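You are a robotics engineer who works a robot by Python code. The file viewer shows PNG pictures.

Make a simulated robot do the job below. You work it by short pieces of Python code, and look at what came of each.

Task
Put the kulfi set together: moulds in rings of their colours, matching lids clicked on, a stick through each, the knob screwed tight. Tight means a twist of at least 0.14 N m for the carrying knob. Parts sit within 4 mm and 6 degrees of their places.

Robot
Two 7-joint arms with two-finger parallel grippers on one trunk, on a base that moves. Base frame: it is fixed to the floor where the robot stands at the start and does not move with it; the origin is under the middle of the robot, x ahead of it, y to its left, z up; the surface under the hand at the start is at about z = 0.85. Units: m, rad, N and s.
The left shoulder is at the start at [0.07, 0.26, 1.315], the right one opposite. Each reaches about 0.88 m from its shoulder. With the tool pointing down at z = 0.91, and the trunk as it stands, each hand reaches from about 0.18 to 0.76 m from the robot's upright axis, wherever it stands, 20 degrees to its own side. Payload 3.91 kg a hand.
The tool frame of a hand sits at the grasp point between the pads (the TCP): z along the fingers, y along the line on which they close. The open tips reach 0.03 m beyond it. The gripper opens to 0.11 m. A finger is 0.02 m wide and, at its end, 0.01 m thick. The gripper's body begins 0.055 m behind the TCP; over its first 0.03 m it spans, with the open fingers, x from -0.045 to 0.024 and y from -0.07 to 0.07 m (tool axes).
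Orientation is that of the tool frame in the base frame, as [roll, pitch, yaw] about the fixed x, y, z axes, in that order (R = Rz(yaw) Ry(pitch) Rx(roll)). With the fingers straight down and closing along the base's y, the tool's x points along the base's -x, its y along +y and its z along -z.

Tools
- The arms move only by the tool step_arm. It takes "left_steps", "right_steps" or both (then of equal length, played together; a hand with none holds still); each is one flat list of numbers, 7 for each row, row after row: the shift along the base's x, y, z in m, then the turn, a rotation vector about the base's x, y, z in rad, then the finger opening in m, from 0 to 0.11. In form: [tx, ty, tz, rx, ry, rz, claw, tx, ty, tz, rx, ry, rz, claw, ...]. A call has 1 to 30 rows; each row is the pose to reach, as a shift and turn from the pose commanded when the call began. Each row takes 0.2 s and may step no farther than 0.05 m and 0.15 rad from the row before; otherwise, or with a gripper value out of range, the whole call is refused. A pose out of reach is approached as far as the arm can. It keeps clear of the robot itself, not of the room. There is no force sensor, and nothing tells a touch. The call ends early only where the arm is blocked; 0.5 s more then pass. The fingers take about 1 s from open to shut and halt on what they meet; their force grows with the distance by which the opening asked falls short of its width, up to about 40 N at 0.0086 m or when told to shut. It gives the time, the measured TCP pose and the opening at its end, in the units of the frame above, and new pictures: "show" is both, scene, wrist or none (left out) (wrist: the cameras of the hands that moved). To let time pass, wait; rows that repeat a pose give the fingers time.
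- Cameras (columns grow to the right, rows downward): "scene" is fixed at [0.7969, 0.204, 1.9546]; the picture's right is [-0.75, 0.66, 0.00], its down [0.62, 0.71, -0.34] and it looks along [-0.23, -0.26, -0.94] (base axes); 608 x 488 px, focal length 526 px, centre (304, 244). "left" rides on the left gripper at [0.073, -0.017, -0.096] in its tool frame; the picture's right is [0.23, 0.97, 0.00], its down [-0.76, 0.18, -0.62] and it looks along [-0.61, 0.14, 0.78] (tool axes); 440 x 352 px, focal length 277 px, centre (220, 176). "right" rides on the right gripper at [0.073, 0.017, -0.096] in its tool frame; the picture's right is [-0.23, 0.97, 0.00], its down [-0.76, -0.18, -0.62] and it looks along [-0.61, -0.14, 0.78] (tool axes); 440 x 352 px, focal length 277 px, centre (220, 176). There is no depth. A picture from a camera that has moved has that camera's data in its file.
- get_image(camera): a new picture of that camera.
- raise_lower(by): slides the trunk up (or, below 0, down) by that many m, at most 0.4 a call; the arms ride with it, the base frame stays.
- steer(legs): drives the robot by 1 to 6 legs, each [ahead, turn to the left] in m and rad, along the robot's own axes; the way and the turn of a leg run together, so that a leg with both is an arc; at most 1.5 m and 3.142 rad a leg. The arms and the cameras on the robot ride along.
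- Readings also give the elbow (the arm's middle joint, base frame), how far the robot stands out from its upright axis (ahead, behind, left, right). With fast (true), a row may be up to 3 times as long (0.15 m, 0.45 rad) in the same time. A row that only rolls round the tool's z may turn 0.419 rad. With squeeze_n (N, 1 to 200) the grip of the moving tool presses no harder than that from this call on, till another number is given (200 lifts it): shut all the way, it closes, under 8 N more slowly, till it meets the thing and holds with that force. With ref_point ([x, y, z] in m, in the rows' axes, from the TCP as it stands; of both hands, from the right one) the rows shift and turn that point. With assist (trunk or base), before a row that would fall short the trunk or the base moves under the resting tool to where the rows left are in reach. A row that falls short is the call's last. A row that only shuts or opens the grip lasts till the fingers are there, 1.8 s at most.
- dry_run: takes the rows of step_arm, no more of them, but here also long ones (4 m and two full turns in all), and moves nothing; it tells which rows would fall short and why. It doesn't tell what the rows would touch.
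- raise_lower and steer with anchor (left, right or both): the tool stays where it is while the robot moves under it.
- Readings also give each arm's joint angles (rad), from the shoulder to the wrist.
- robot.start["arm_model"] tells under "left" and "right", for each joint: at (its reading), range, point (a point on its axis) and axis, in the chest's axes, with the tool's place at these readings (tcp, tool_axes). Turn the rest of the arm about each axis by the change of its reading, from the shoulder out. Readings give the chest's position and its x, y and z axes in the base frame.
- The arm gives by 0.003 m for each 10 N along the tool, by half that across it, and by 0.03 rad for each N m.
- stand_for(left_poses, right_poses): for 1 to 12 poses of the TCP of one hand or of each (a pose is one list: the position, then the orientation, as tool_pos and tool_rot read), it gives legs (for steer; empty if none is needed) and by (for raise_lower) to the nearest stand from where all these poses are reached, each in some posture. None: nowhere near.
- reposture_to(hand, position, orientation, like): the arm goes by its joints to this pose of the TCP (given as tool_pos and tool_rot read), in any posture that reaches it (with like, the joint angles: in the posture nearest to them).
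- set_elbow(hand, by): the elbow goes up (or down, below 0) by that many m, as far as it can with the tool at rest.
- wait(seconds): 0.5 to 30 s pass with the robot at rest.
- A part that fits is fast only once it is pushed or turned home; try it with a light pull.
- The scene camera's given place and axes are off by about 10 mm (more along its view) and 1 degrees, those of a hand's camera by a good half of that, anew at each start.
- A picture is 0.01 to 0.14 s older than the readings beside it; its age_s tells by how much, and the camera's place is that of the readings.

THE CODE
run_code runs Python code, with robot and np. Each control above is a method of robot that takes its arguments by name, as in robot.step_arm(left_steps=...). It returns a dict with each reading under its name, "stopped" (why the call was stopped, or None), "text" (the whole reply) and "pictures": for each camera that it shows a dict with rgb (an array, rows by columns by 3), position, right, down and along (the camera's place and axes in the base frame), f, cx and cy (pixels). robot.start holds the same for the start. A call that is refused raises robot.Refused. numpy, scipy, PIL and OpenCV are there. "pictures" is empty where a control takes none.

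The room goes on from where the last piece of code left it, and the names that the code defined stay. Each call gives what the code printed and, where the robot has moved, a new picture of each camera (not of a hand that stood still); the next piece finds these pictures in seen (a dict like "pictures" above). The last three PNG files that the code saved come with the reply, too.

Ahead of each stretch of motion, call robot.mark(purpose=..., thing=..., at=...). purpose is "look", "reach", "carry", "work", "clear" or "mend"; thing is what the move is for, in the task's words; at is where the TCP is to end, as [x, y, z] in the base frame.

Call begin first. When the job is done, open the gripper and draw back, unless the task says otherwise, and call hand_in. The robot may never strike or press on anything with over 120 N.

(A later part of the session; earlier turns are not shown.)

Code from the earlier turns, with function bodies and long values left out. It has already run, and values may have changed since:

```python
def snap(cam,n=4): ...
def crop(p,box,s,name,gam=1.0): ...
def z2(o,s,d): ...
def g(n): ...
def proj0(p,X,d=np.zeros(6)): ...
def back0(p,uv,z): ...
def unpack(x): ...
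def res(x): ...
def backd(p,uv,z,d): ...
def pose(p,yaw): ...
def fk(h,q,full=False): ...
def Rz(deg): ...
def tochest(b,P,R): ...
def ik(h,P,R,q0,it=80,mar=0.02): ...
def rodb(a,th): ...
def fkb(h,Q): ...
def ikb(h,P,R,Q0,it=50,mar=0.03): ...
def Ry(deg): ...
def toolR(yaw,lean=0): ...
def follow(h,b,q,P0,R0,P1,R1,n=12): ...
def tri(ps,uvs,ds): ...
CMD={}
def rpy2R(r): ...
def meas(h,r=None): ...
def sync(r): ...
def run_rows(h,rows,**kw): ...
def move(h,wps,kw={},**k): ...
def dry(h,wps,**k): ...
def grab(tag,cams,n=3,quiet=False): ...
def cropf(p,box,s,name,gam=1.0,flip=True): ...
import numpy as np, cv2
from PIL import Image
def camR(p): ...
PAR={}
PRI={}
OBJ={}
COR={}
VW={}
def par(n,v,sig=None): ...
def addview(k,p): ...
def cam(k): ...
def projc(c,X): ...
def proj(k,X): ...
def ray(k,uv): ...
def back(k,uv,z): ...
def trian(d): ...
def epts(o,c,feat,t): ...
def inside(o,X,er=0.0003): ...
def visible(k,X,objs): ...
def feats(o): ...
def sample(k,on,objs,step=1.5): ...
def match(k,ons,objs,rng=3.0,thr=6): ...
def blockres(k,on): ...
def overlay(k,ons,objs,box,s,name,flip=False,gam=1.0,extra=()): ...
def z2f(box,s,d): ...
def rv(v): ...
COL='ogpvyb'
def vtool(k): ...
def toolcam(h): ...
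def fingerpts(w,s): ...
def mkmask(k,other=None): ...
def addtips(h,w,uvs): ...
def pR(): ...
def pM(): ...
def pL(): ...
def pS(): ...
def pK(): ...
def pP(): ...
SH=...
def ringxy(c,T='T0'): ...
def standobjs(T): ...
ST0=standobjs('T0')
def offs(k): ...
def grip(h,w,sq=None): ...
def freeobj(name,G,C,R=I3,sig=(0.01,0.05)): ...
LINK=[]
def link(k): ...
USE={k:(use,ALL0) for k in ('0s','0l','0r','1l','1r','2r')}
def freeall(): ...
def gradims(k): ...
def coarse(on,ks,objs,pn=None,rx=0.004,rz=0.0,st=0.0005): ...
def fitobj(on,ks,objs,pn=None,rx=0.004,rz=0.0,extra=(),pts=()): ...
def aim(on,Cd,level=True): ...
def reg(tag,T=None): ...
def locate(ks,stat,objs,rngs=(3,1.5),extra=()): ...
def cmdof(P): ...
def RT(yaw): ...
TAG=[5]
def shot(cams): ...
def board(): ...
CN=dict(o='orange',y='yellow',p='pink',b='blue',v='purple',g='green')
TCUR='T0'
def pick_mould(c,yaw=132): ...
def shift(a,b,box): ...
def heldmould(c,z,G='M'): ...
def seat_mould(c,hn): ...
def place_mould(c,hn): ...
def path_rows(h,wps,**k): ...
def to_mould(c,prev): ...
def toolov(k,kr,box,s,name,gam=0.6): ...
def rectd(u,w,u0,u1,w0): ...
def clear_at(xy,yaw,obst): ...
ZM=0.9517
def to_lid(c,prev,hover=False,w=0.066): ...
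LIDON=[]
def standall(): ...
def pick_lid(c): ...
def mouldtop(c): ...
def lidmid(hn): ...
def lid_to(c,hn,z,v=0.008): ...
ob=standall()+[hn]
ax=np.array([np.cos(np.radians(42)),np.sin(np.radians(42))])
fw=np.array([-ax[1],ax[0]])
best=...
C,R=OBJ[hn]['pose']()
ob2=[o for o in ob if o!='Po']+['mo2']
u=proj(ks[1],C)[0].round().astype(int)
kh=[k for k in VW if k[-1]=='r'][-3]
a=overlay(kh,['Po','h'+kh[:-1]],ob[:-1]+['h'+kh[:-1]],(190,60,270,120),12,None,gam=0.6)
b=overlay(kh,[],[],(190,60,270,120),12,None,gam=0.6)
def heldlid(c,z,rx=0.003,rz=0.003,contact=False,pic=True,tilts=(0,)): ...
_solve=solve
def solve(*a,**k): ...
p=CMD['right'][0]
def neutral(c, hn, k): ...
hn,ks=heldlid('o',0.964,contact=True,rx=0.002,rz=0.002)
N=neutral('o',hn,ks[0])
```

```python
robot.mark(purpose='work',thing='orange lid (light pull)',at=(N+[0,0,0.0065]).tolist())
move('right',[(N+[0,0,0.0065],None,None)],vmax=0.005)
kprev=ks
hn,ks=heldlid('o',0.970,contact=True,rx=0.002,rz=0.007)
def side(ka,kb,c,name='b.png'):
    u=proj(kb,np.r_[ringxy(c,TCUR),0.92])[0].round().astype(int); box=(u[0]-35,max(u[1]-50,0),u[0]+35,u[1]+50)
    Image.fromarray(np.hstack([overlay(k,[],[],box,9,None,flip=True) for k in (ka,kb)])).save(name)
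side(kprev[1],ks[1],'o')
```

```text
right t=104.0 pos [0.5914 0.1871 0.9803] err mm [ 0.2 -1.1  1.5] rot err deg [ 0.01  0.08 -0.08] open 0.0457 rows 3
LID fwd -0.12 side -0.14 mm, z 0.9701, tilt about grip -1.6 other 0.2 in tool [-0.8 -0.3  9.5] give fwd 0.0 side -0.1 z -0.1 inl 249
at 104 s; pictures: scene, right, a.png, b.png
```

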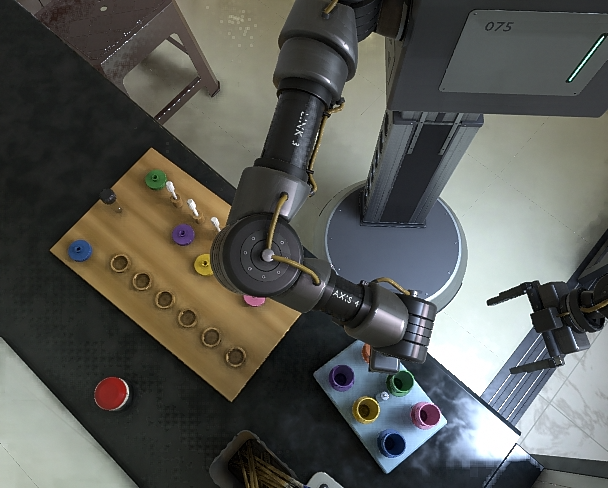

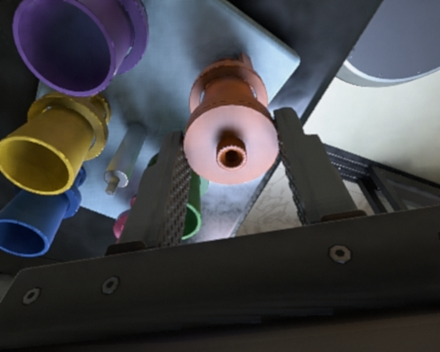

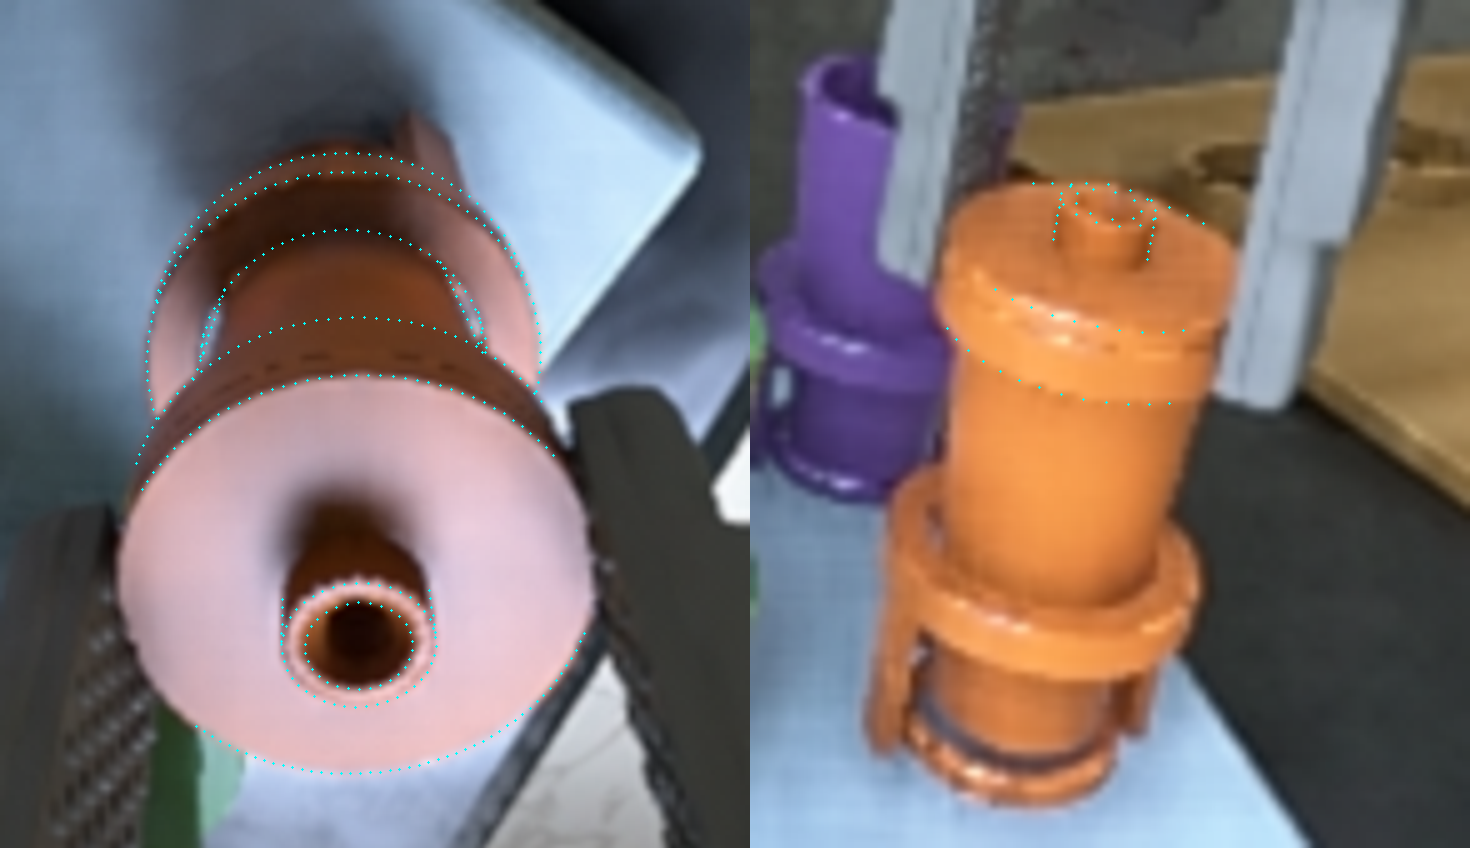

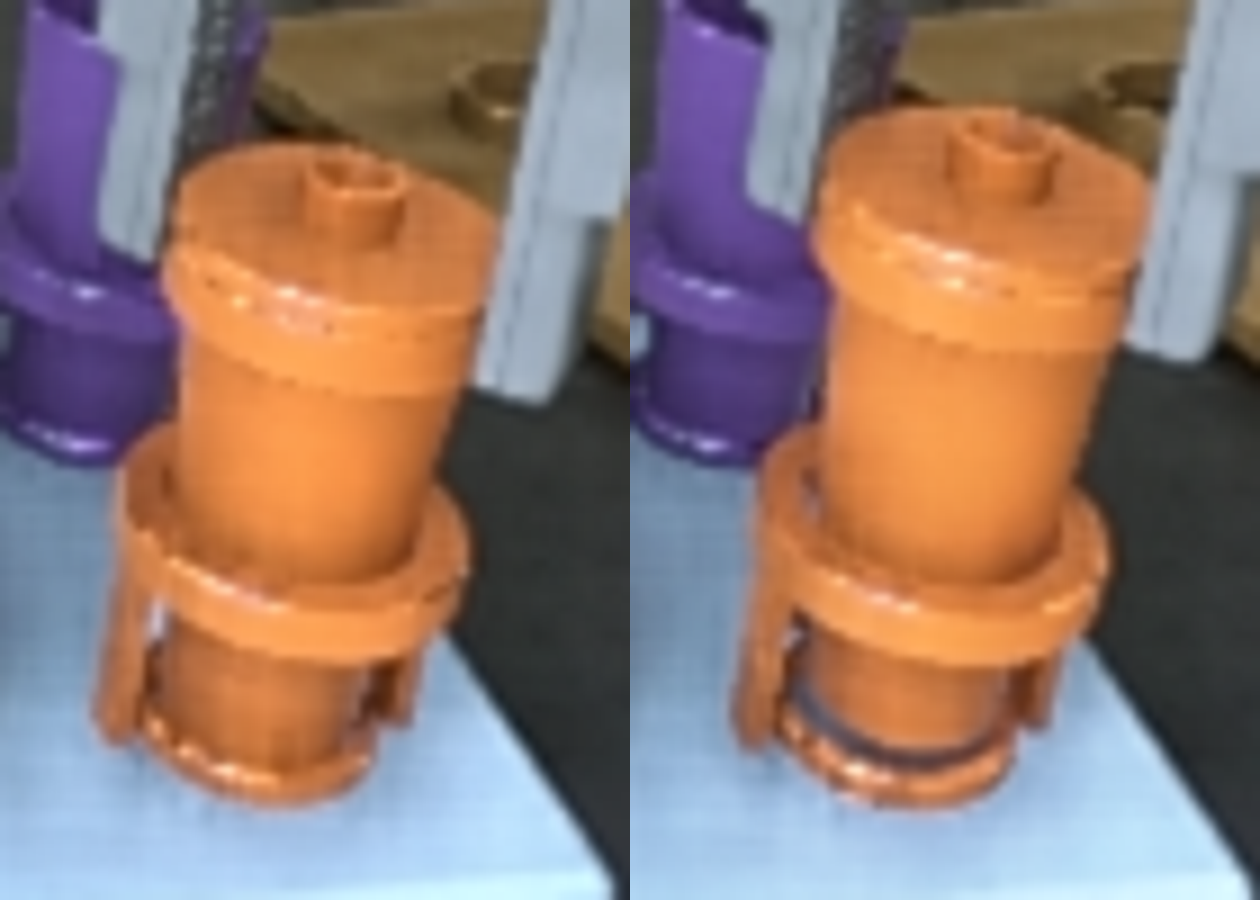

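```python
def footcheck(c,hn,ks):
    C,R=OBJ[hn]['pose'](); xy=ringxy(c,TCUR); mn='m'+hn
    freeobj(mn,'Mh',np.r_[lidmid(hn)[:2],C[2]-0.0120],sig=(0.0005,0.015)); PRI['o'+mn][1][2]=0.0002
    ob=[o for o in standall() if o!='P'+c]+[hn,mn]; sd_=fitobj(mn,ks,ob,rx=0)
    C,R=OBJ[mn]['pose'](); bot=C-R[:,2]*0.079
    print('mould top err',np.round((C[:2]-xy)*1e3,2),'foot err',np.round((bot[:2]-xy)*1e3,2),'sd tilt mm',np.round(sd_[3:]*79,2))
    return mn,ob,bot[:2]-xy
mn,ob,e=footcheck('o',hn,ks)
assert np.linalg.norm(e)<0.0007
robot.mark(purpose='carry',thing='orange mould with lid',at=N.tolist())
move('right',[(N-[0,0,0.0007],None,None)],vmax=0.003)
hn,ks=heldlid('o',0.964,contact=True,rx=0.002,rz=0.005)
```

```text
mould top err [-0.03 -0.19] foot err [ 0.44 -0.5 ] sd tilt mm [0.55 0.58]
right t=104.9 pos [0.5923 0.1876 0.9748] err mm [ 1.1 -0.6  3.2] rot err deg [ 0.01  0.08 -0.08] open 0.0457 rows 3
LID fwd 0.12 side 0.38 mm, z 0.9639, tilt about grip -1.6 other 0.1 in tool [-0.8 -0.3  9.5] give fwd 0.3 side 0.4 z 0.8 inl 242
at 105 s; pictures: scene, right, a.png
```

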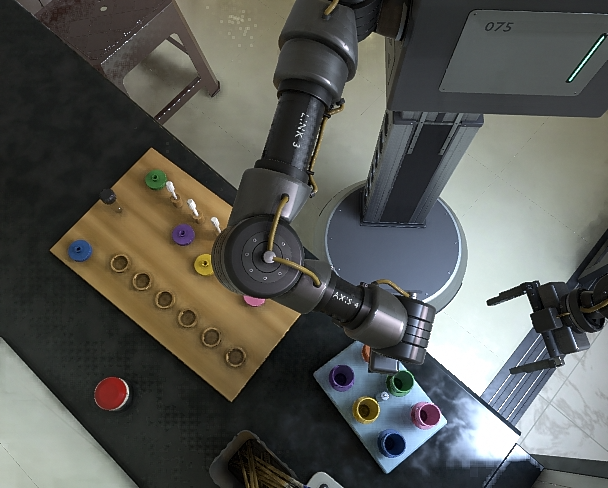

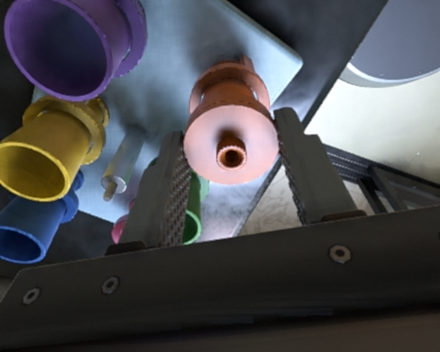

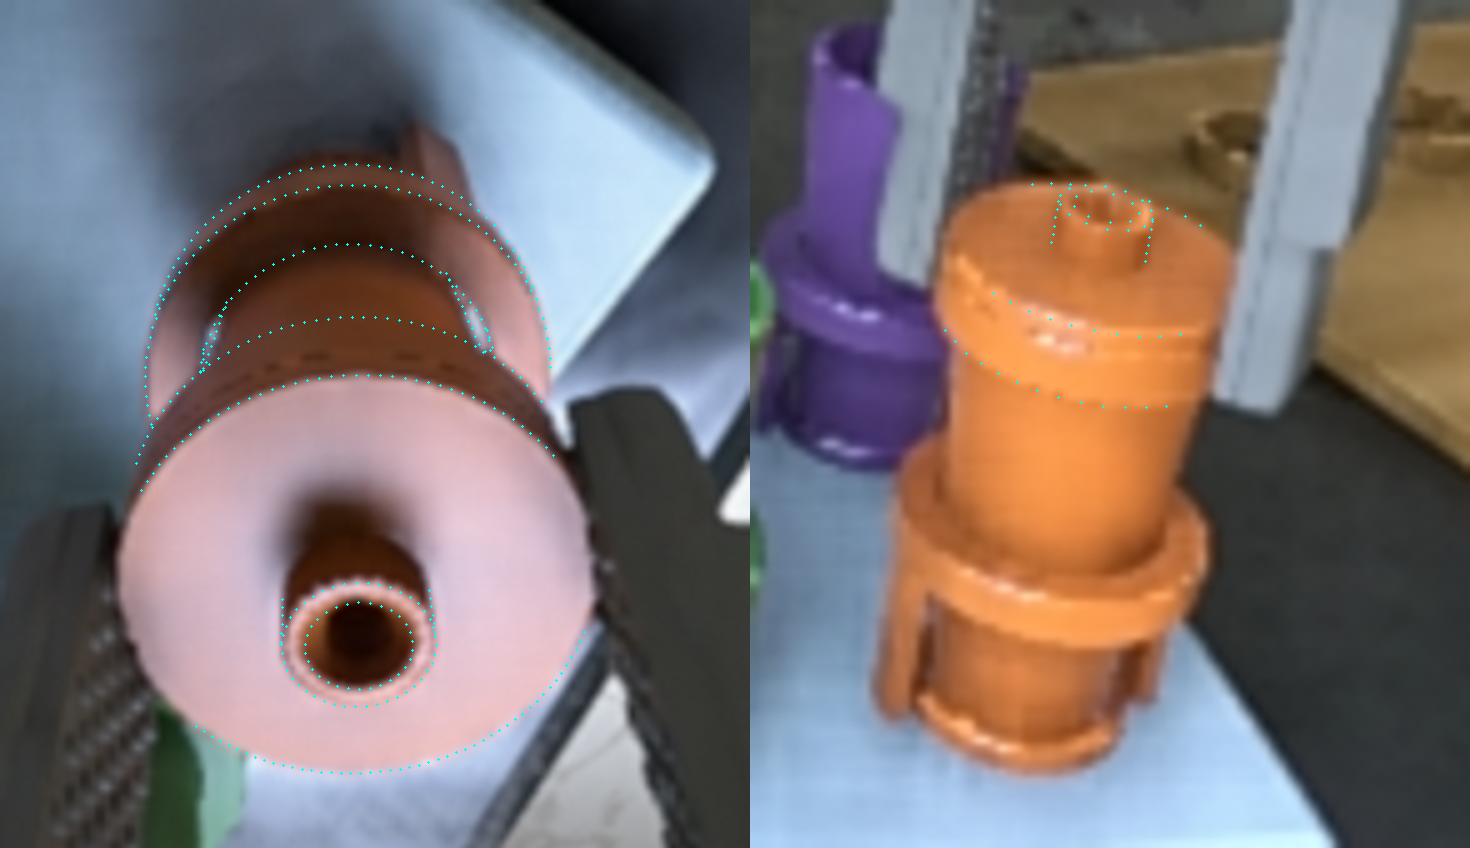

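```python
def vk(lo,hi=999,h='rl'): return [k for k in VW if k[-1] in h and lo<=int(k[:-1])<=hi]
rel=dict(y=9,p=15,b=19,v=23,g=27)
for k in vk(9,h='l'):
    if k not in USE:
        ob=ST0+['P'+c for c in COL if rel.get(c,0)<=int(k[:-1])]; locate([k],ST0,ob)
def refit_mould(c,lo=None):
    lo=lo or rel[c]; kk=[k for k in vk(lo,h='r') if k in USE and ST0[0] in USE[k][0]]+vk(lo,h='l')[-3:]
    keys=[]
    for rng in (2.5,1.5):
        for k in kk:
            ob=list(dict.fromkeys(USE[k][1]+['P'+c])); match(k,['P'+c],ob,rng=rng)
        sd_=solve(['oP'+c],keys=[(k,'P'+c) for k in kk],pts=[],it=3)
    print(c,np.round((PAR['oP'+c]-np.r_[ringxy(c),ZM,0,0])*1e3,2),np.round(sd_['oP'+c]*1e3,2),len(kk))
for c in 'ypbvg':
    freeobj('P'+c,'M',np.r_[ringxy(c),ZM],sig=(0.001,0.006)); PRI['oP'+c][1][2]=0.0001; refit_mould(c)
    for k in vk(rel[c],h='r'):
        if (k,'P'+c) in COR and sum(len(x[1]) for x in COR[(k,'P'+c)])>120:
            sv=PAR['oP'+c].copy(); solve(['oP'+c],keys=[(k,'P'+c)],pts=[],it=3); print('    ',k,np.round((PAR['oP'+c]-np.r_[ringxy(c),ZM,0,0])*1e3,2)); PAR['oP'+c][:]=sv
# lid shape from the seated, level views
seat=[('h%d'%n,'%dr'%n,'%dl'%n) for n in range(TAG[0]-2,TAG[0]+1)]
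for h_,a,b in seat: par('o'+h_,np.r_[PAR['o'+h_][:3],0,0],[0.003]*3+[0.002]*2)
for rng in (2,1.5):
    for h_,a,b in seat:
        for k in (a,b): match(k,[h_],USE[k][1],rng=rng)
    solve(['o'+s_[0] for s_ in seat]+['dL'],keys=[(k,s_[0]) for s_ in seat for k in s_[1:]],pts=[],it=4)
print(PAR['dL']*1e3,[np.round((PAR['o'+s_[0]]-np.r_[ringxy('o'),0.964,0,0])*1e3,2) for s_ in seat])
overlay(seat[-1][1],[seat[-1][0]],USE[seat[-1][1]][1],(175,80,290,195),9,'a.png')
```

```text
y [ 0.35  0.2  -0.03  4.1  -2.08] [0.02 0.02 0.03 1.04 0.97] 24
     17r [ 0.39  0.32  0.    0.18 -0.39]
     18r [ 0.37  0.17  0.01  1.6  -0.18]
     24r [ 0.42  0.47  0.05  4.58 -2.28]
     25r [ 0.35  0.26  0.11  8.59 -5.05]
     26r [ 0.31  0.21  0.05  6.95 -5.04]
     28r [ 0.39  0.18  0.04  1.97 -0.37]
     29r [ 0.29  0.06  0.04  2.39 -0.73]
     30r [0.3  0.06 0.03 0.18 0.7 ]
     31r [ 0.34  0.04  0.01 -0.6   1.59]
     32r [ 0.29  0.04  0.02 -0.39  1.72]
     33r [ 0.28  0.07  0.02  1.04 -1.07]
     34r [ 0.28 -0.02  0.03  0.43  1.02]
p [-0.86  0.56  0.1  -0.58 -3.5 ] [0.15 0.08 0.08 2.54 3.82] 19
b [-0.03  0.42 -0.02  0.98  3.64] [0.04 0.06 0.05 1.42 1.38] 16
     24r [ 0.19  0.73  0.03  3.02 -0.06]
     25r [0.02 0.49 0.02 0.49 3.03]
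     26r [ 0.    0.36  0.03 -0.86  2.53]
     28r [-0.03  0.15  0.02 -0.33  1.19]
     29r [-0.11  0.21  0.02  0.43  3.  ]
     30r [-0.18  0.18  0.01 -0.46  4.61]
     33r [-0.12  0.15  0.02 -0.73  3.1 ]
v [-0.11  0.14  0.26  5.27 -2.23] [0.03 0.04 0.07 2.14 1.42] 13
     28r [-0.03  0.36  0.07  3.49 -3.78]
     29r [-0.1   0.22  0.07  3.86 -3.25]
     30r [-0.    0.28  0.08  3.7  -3.04]
     31r [-0.03  0.28  0.08  4.05 -2.33]
     32r [-0.05  0.26  0.08  4.45 -1.77]
     33r [-0.06  0.25  0.08  4.37 -3.25]
     34r [-0.13  0.12  0.08  4.39 -1.66]
g [-0.64 -0.1  -0.02  2.47  0.43] [0.06 0.09 0.07 2.85 2.67] 10
[23.4168 13.7385  7.3773  5.4053  8.4574] [array([ 0.08,  0.42,  0.06, -0.52, -0.53]), array([ 0.03, -0.27,  6.51, -1.06, -0.66]), array([ 0.27,  0.22,  0.32, -0.95, -0.65])]
at 105 s; pictures: a.png
```

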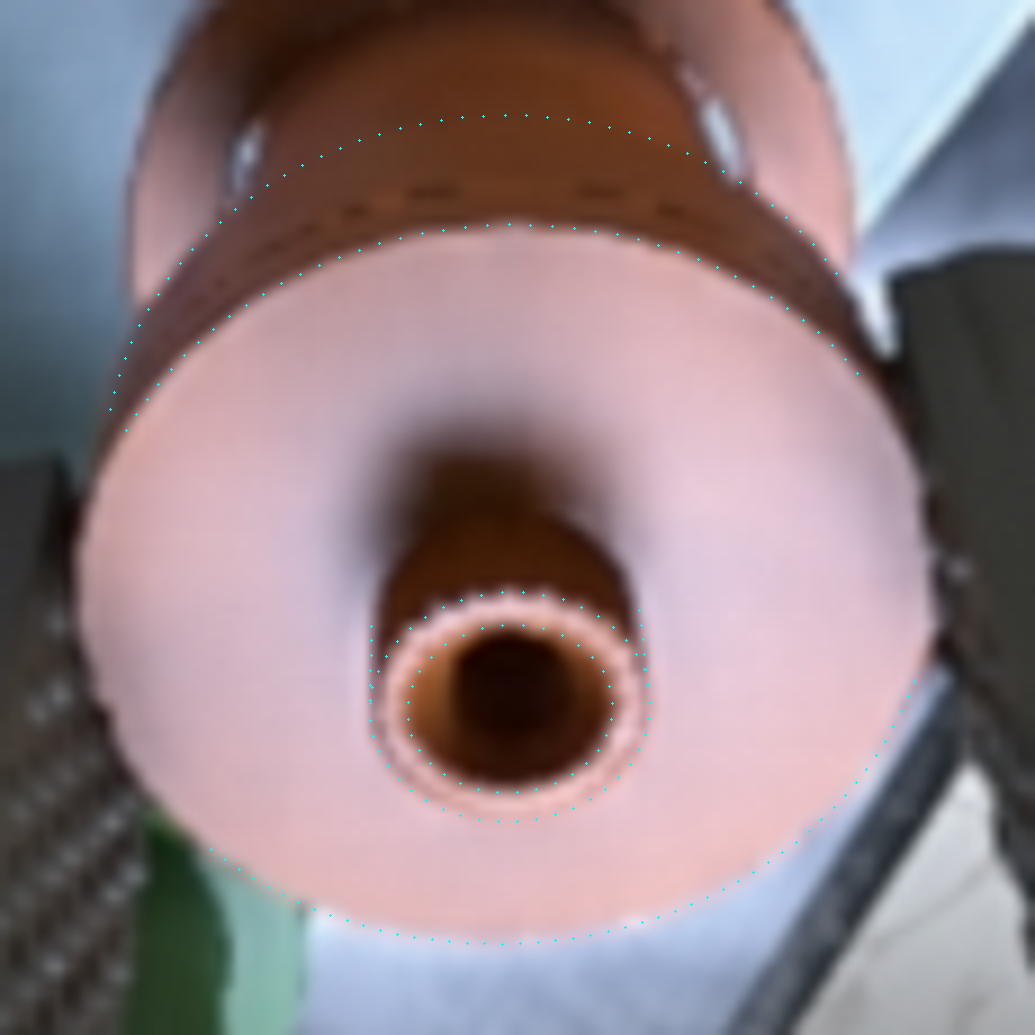

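```python
par('dL',[0.0234,0.0122,0.0074,0.0053,0.0085,0.0238],[0.001,0.0003,0.001,0.001,0.001,0.001])
def pL(): a,h,b,c,e,a2=PAR['dL']; return [(c,0),(b,0),(b,-e),(a,-e),(a2,-e-h),(c,-e-h)]
SH['L']['prof']=pL
for o in OBJ.values():
    if o['d']=='dL': o['prof']=pL
hov=[('h%d'%n,'%dr'%n,'%dl'%n) for n in (28,29)]
for rng in (2,1.5):
    for h_,a,b in seat+hov:
        for k in (a,b): match(k,[h_],USE[k][1],rng=rng)
    solve(['o'+s_[0] for s_ in seat+hov]+['dL'],keys=[(k,s_[0]) for s_ in seat+hov for k in s_[1:]],pts=[],it=4)
print(PAR['dL']*1e3,[np.round((PAR['o'+s_[0]]-np.r_[ringxy('o'),0.964,0,0])*1e3,2) for s_ in seat+hov])
def mouldtop(c): return PAR['oP'+c][:2]
def lid_done(c,hn):
    C,R=OBJ[hn]['pose'](); freeobj('Q'+c,'L',np.r_[ringxy(c,TCUR),0.9642],sig=(0.001,0.006)); LIDON.append('Q'+c); relL[c]=TAG[0]+1
relL={}
lid_done('o',hn)
ks=to_lid('v','orange lid',w=0.06)
```

```text
[23.4759 12.7199  7.3949  5.4266  8.4162 23.7908] [array([-0.01,  0.56, -0.19, -0.57, -0.46]), array([-0.05, -0.15,  6.31, -1.03, -0.49]), array([ 0.19,  0.35,  0.09, -0.94, -0.56]), array([ 1.14,  0.51, 19.77,  2.91,  2.91]), array([ 0.  , -0.17, 11.04,  2.9 ,  5.06])]
right t=105.5 pos [0.5907 0.1883 0.9734] err mm [-0.5  0.1  1.8] rot err deg [ 0.01  0.08 -0.08] open 0.0599 rows 1
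right t=110.3 pos [ 0.7318 -0.279   0.9272] err mm [ 0.3 -0.5  1.6] rot err deg [-0.03 -0.21  0.05] open 0.0599 rows 21
lid v [ 0.7322 -0.2786] moved [0.1643 0.1623] offs [ 0.0021  0.0003  0.0005  0.0009 -0.0004 -0.0008]
at 110 s; pictures: scene, right, a.png, b.png
```

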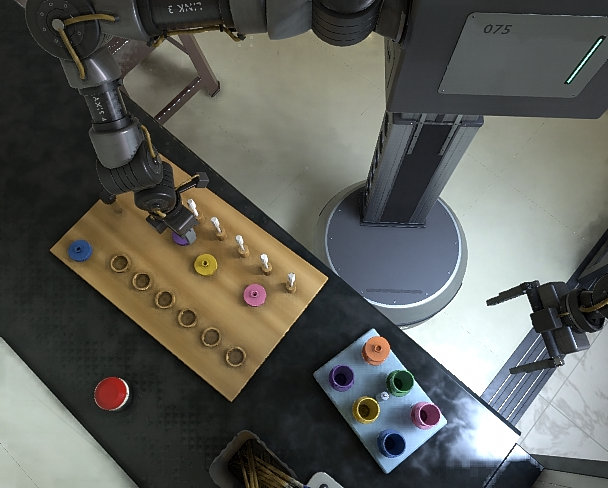

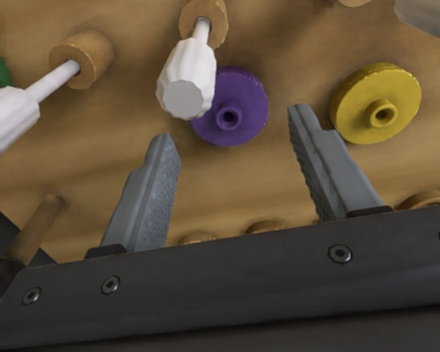

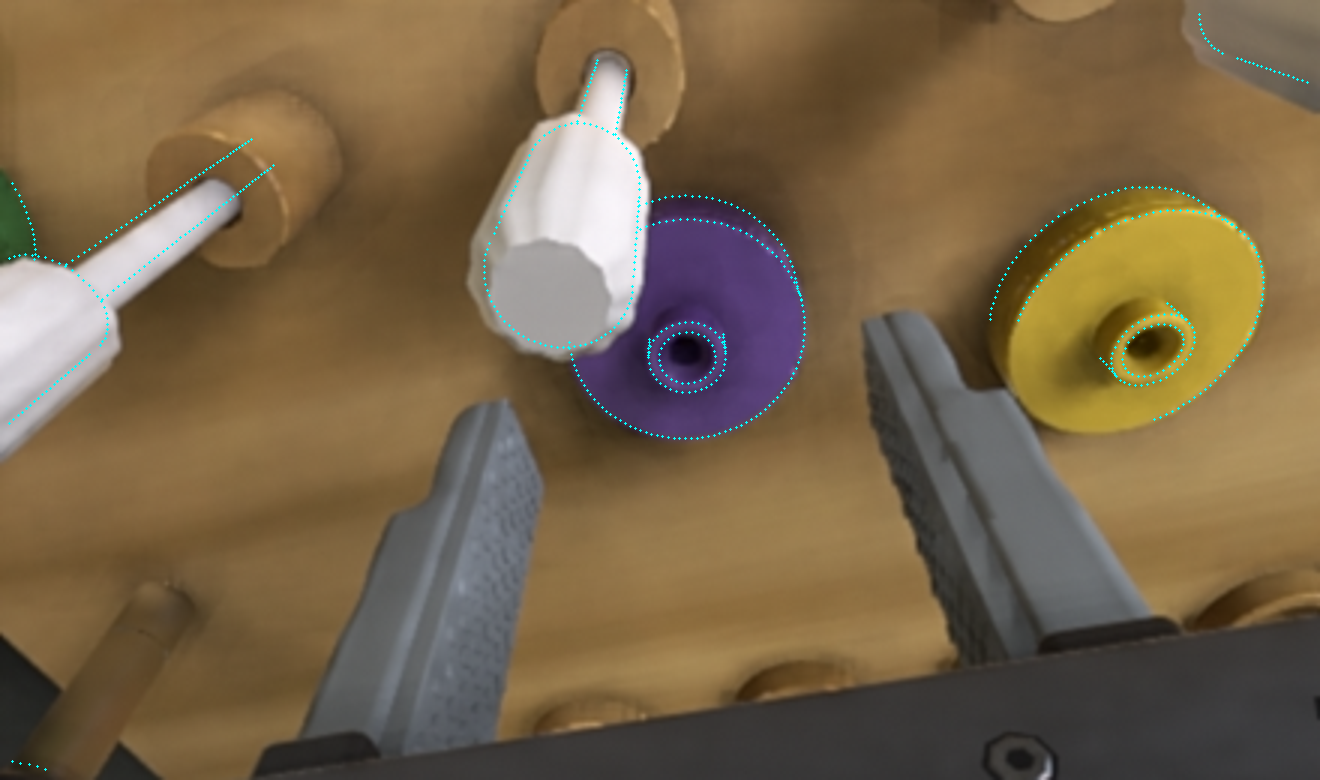

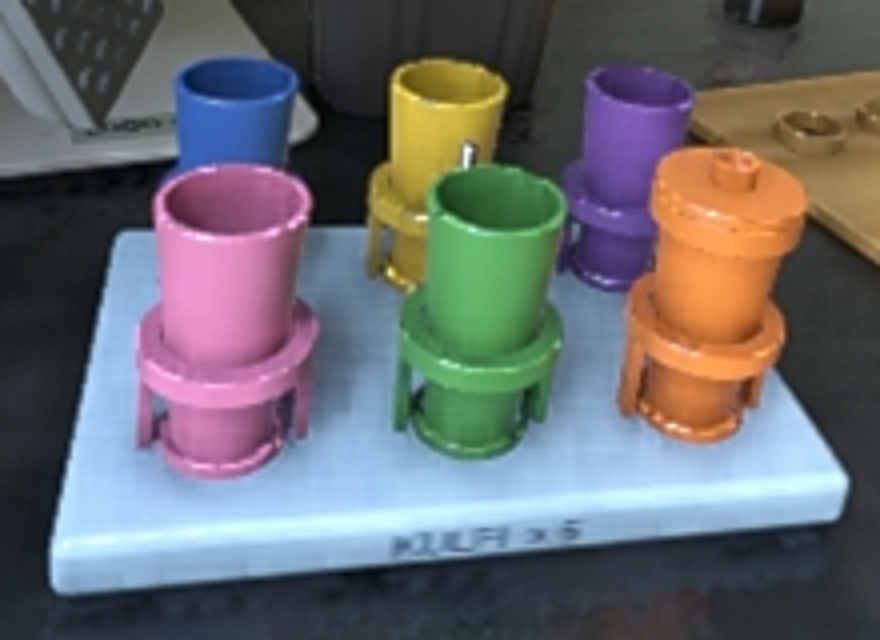

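```python
hn,ks=pick_lid('v')
sv=PAR['oPv'].copy(); fitobj('Pv',ks,standall()+[hn],rx=0); print('mould now',(PAR['oPv'][:2]-ringxy('v'))*1e3,'before',(sv[:2]-ringxy('v'))*1e3); PAR['oPv'][:]=sv
print('lid minus mould',(lidmid(hn)[:2]-mouldtop('v'))*1e3)
```

```text
right t=111.3 pos [ 0.7304 -0.2787  0.8914] err mm [-0.4 -0.1  0.6] rot err deg [-0.05 -0.1   0.05] open 0.0560 rows 3
right t=112.6 pos [ 0.7305 -0.2788  0.8909] err mm [-0.3 -0.2  0.1] rot err deg [-0.05 -0.1   0.05] open 0.0468 rows 1
right t=117.5 pos [0.6745 0.183  0.9957] err mm [-0.5 -0.3  2.1] rot err deg [ 0.16 -0.26  0.04] open 0.0468 rows 22
LID fwd -0.93 side 0.33 mm, z 0.9833, tilt about grip 0.4 other -0.2 in tool [ 0.7 -0.3 11.2] give fwd -0.3 side -0.1 z 0.0 inl 267
mould now [0.1596 0.2419] before [-0.1136  0.1408]
lid minus mould [ 0.979  -0.6142]
at 117 s; pictures: scene, right, a.png
```

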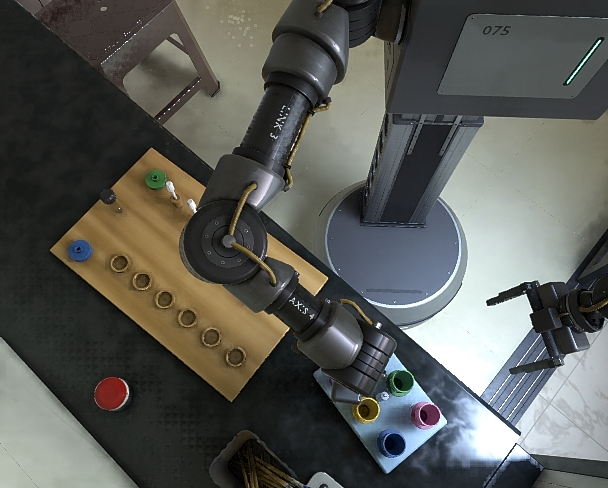

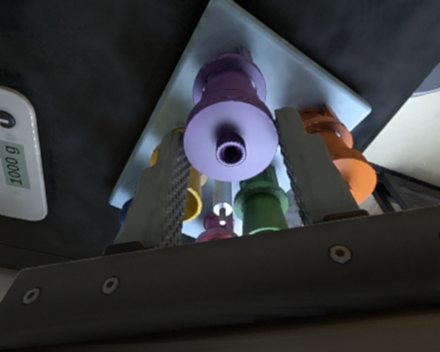

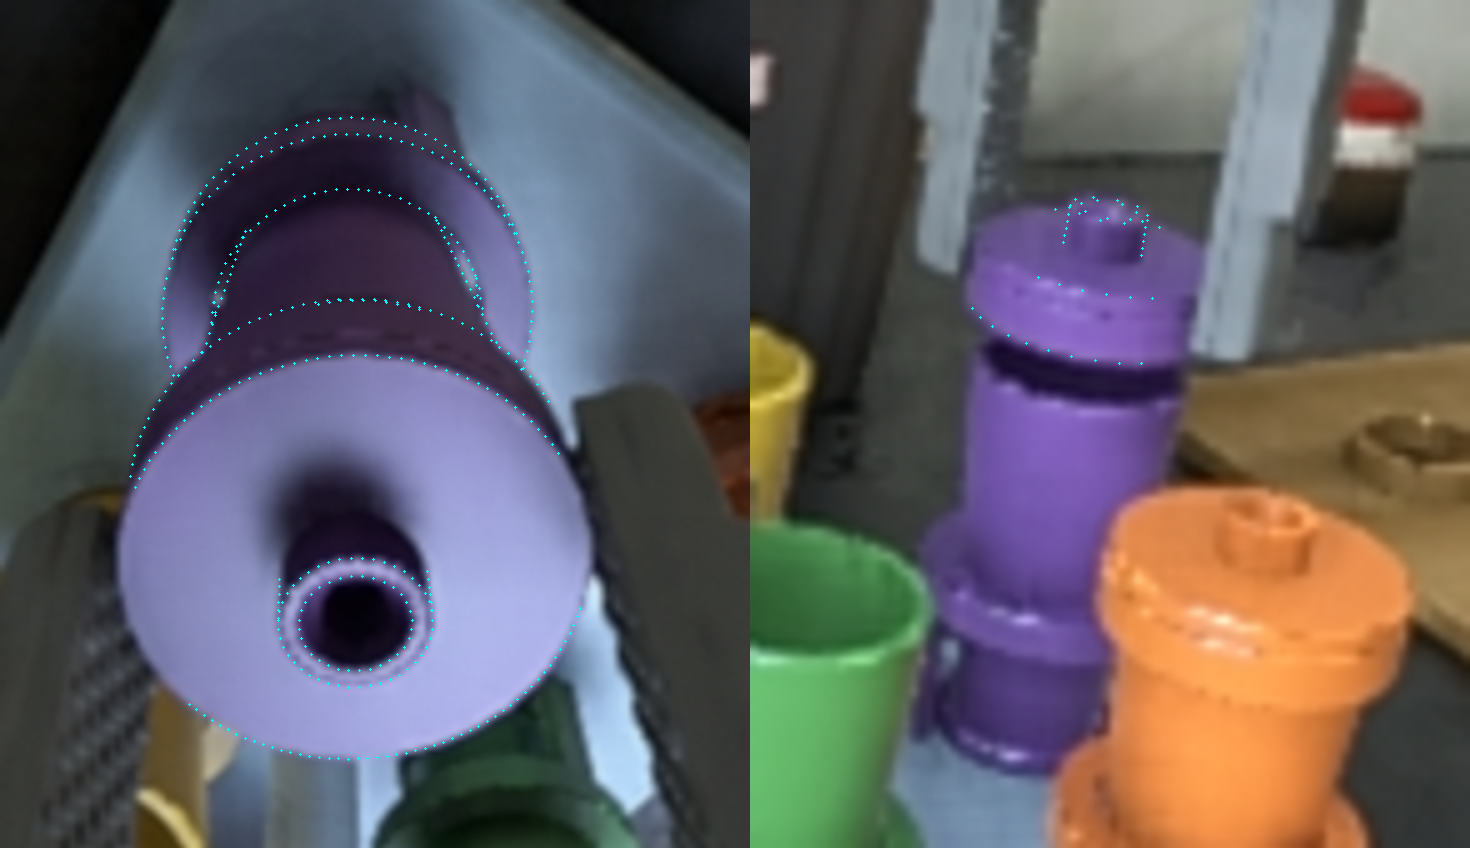

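```python
FW=np.array([np.cos(np.radians(132)),np.sin(np.radians(132))])
def lid_down(c,hn,zc=0.9748):
    robot.mark(purpose='carry',thing=CN[c]+' lid',at=[*ringxy(c,TCUR),0.975])
    C,R=OBJ[hn]['pose'](); dxy=mouldtop(c)-0.0001*FW-lidmid(hn)[:2]; p=CMD['right'][0]
    move('right',[(p+np.r_[dxy,0.3*(zc-C[2])],None,None),(p+np.r_[dxy,zc-C[2]],None,None)],vmax=0.006,blend=0.001)
    hn,ks=heldlid(c,zc,rx=0.002,rz=0.002)
    dxy=mouldtop(c)-0.0001*FW-lidmid(hn)[:2]; print('left over',dxy*1e3); assert np.linalg.norm(dxy)<0.0012
    if np.linalg.norm(dxy)<0.0002: dxy*=0
    C,R=OBJ[hn]['pose'](); p=CMD['right'][0]
    robot.mark(purpose='work',thing=CN[c]+' lid (press on)',at=(p+np.r_[dxy,0.9642-C[2]]).tolist())
    move('right',[(p+np.r_[dxy*0.8,-0.0012],None,None,0.0015),(p+np.r_[dxy*0.8,0.9640-C[2]],None,None,0.004)],blend=0.0004)
    return heldlid(c,0.965,rx=0.002,rz=0.003,contact=True,tilts=(0,-6,6),pic='b.png')
hn,ks=lid_down('v',hn)
```

```text
right t=118.3 pos [0.6739 0.1832 0.9862] err mm [-0.2 -0.7  1.1] rot err deg [ 0.08 -0.34  0.04] open 0.0468 rows 2
LID fwd 0.30 side 0.41 mm, z 0.9746, tilt about grip 0.3 other -0.0 in tool [ 0.7 -0.3 11.1] give fwd -0.1 side 0.4 z -0.3 inl 266
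left over [-0.152 -0.429]
right t=119.4 pos [0.6745 0.1839 0.9765] err mm [0.5 0.4 2. ] rot err deg [-0.24  0.01 -0.02] open 0.0468 rows 4
LID fwd 0.40 side 0.26 mm, z 0.9649, tilt about grip 0.4 other 0.3 in tool [ 0.7 -0.3 11.1] give fwd 0.2 side 0.7 z 0.6 inl 264
at 119 s; pictures: scene, right, a.png, b.png
```

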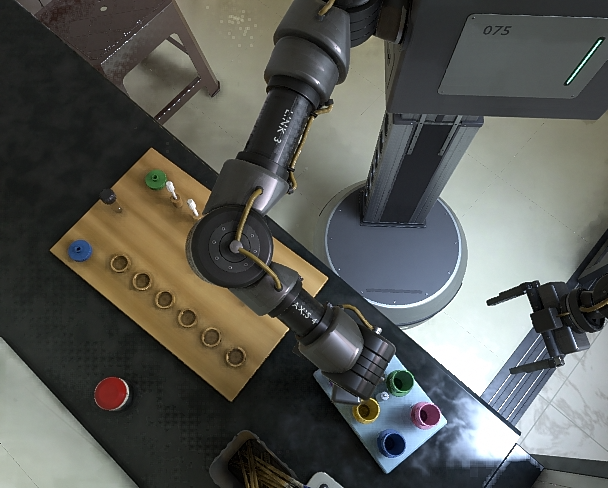

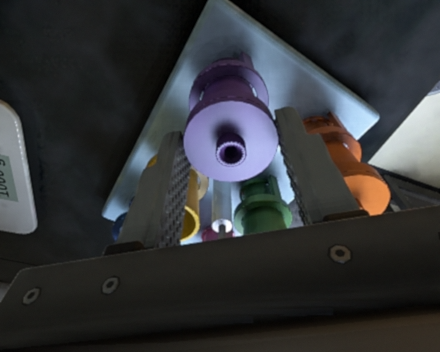

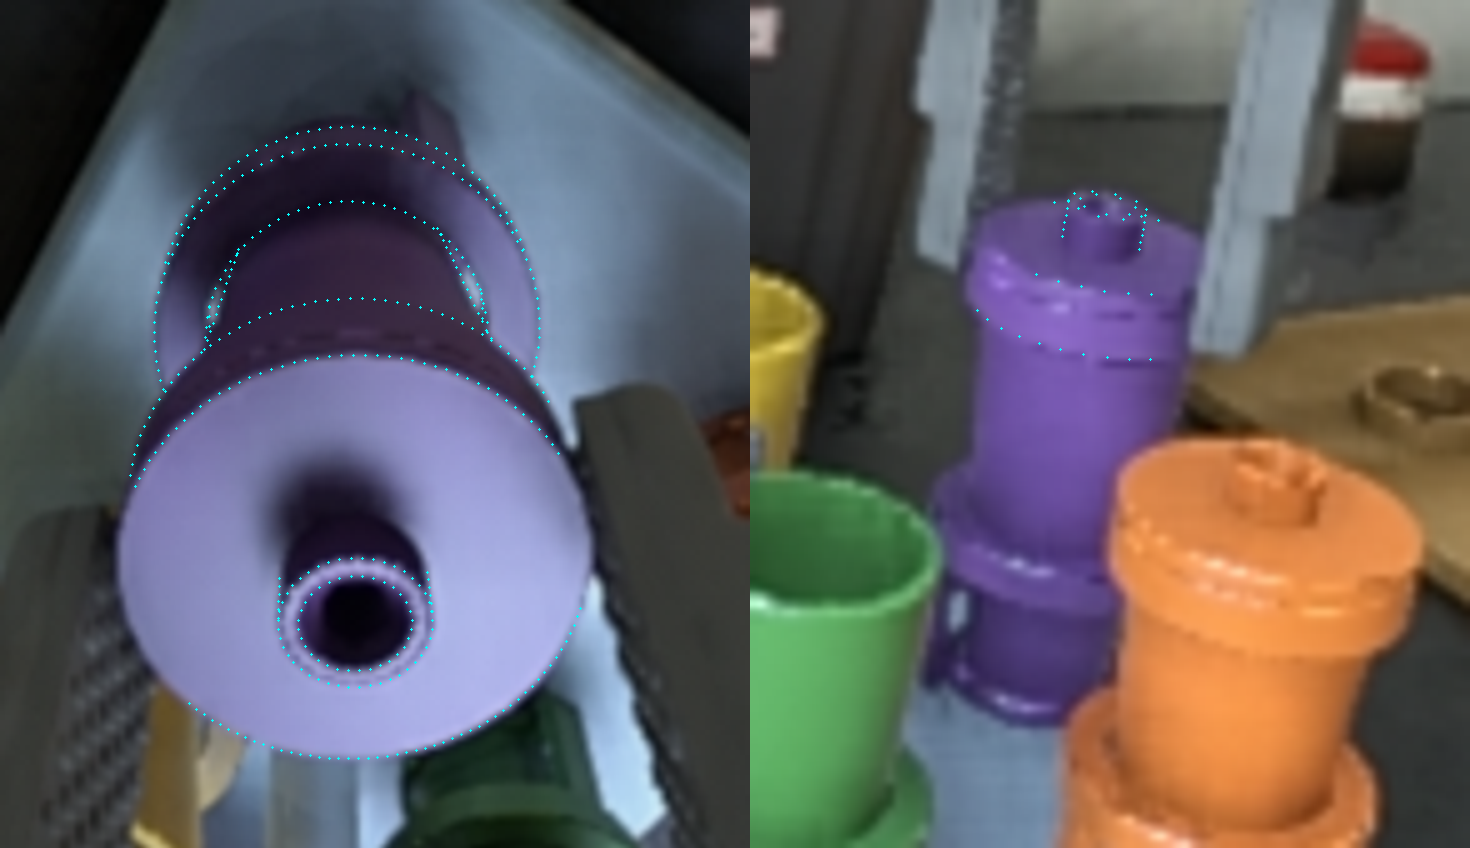

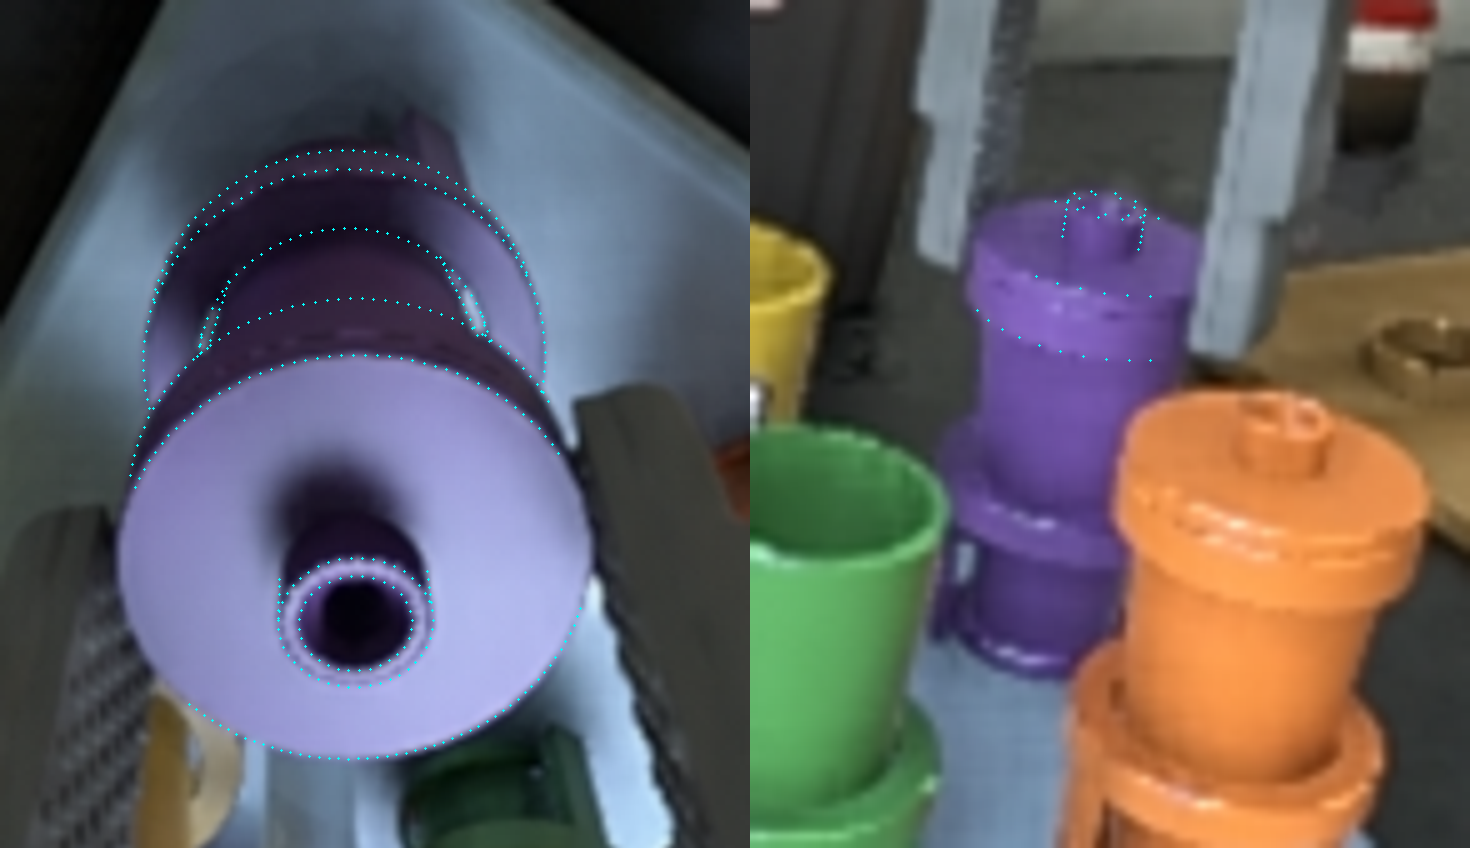

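```python
def press_pull(c,hn,ks,depth=0.0082):
    C,R=OBJ[hn]['pose'](); o_=offs(ks[0])-PAR['OFF']; p=CMD['right'][0]
    N=np.r_[p[:2]+0.5*(ringxy(c,TCUR)-lidmid(hn)[:2]),p[2]+o_[2]+0.9642-C[2]]
    robot.mark(purpose='work',thing=CN[c]+' lid (press home)',at=N.tolist())
    move('right',[(N-[0,0,depth],None,None)],vmax=0.003)
    h1,k1=heldlid(c,0.964,contact=True,rx=0.002,rz=0.002,pic=False)
    C,R=OBJ[h1]['pose'](); assert C[2]<0.9652 and np.linalg.norm(PAR['o'+h1][3:])<0.04
    N[2]=CMD['right'][0][2]+(offs(k1[0])-PAR['OFF'])[2]+0.9642-C[2]
    robot.mark(purpose='work',thing=CN[c]+' lid (light pull)',at=(N+[0,0,0.0065]).tolist())
    move('right',[(N+[0,0,0.0065],None,None)],vmax=0.005)
    h2,k2=heldlid(c,0.9707,contact=True,rx=0.002,rz=0.003)
    side(k1[1],k2[1],c); footcheck(c,h2,k2)
    return N,h2,k2,k1
N,hn,ks,k1=press_pull('v',hn,ks)
```

```text
right t=120.2 pos [0.6751 0.1832 0.9753] err mm [ 1.1 -0.1  9.1] rot err deg [-0.24 -0.24 -0.08] open 0.0468 rows 3
LID fwd 0.61 side -0.05 mm, z 0.9640, tilt about grip 0.2 other 0.2 in tool [ 0.6 -0.3 11.3] give fwd 0.6 side 0.5 z 8.2 inl 268
right t=121.2 pos [0.6729 0.1835 0.9828] err mm [-1.1  0.2  1.7] rot err deg [-0.24 -0.07  0.04] open 0.0468 rows 3
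LID fwd 0.61 side -0.76 mm, z 0.9710, tilt about grip 0.2 other 0.4 in tool [ 0.7 -0.3 11.3] give fwd 0.6 side -0.1 z 0.2 inl 264
mould top err [-0.95  0.01] foot err [-0.8 -0.3] sd tilt mm [0.6  0.64]
at 121 s; pictures: scene, right, a.png, b.png
```

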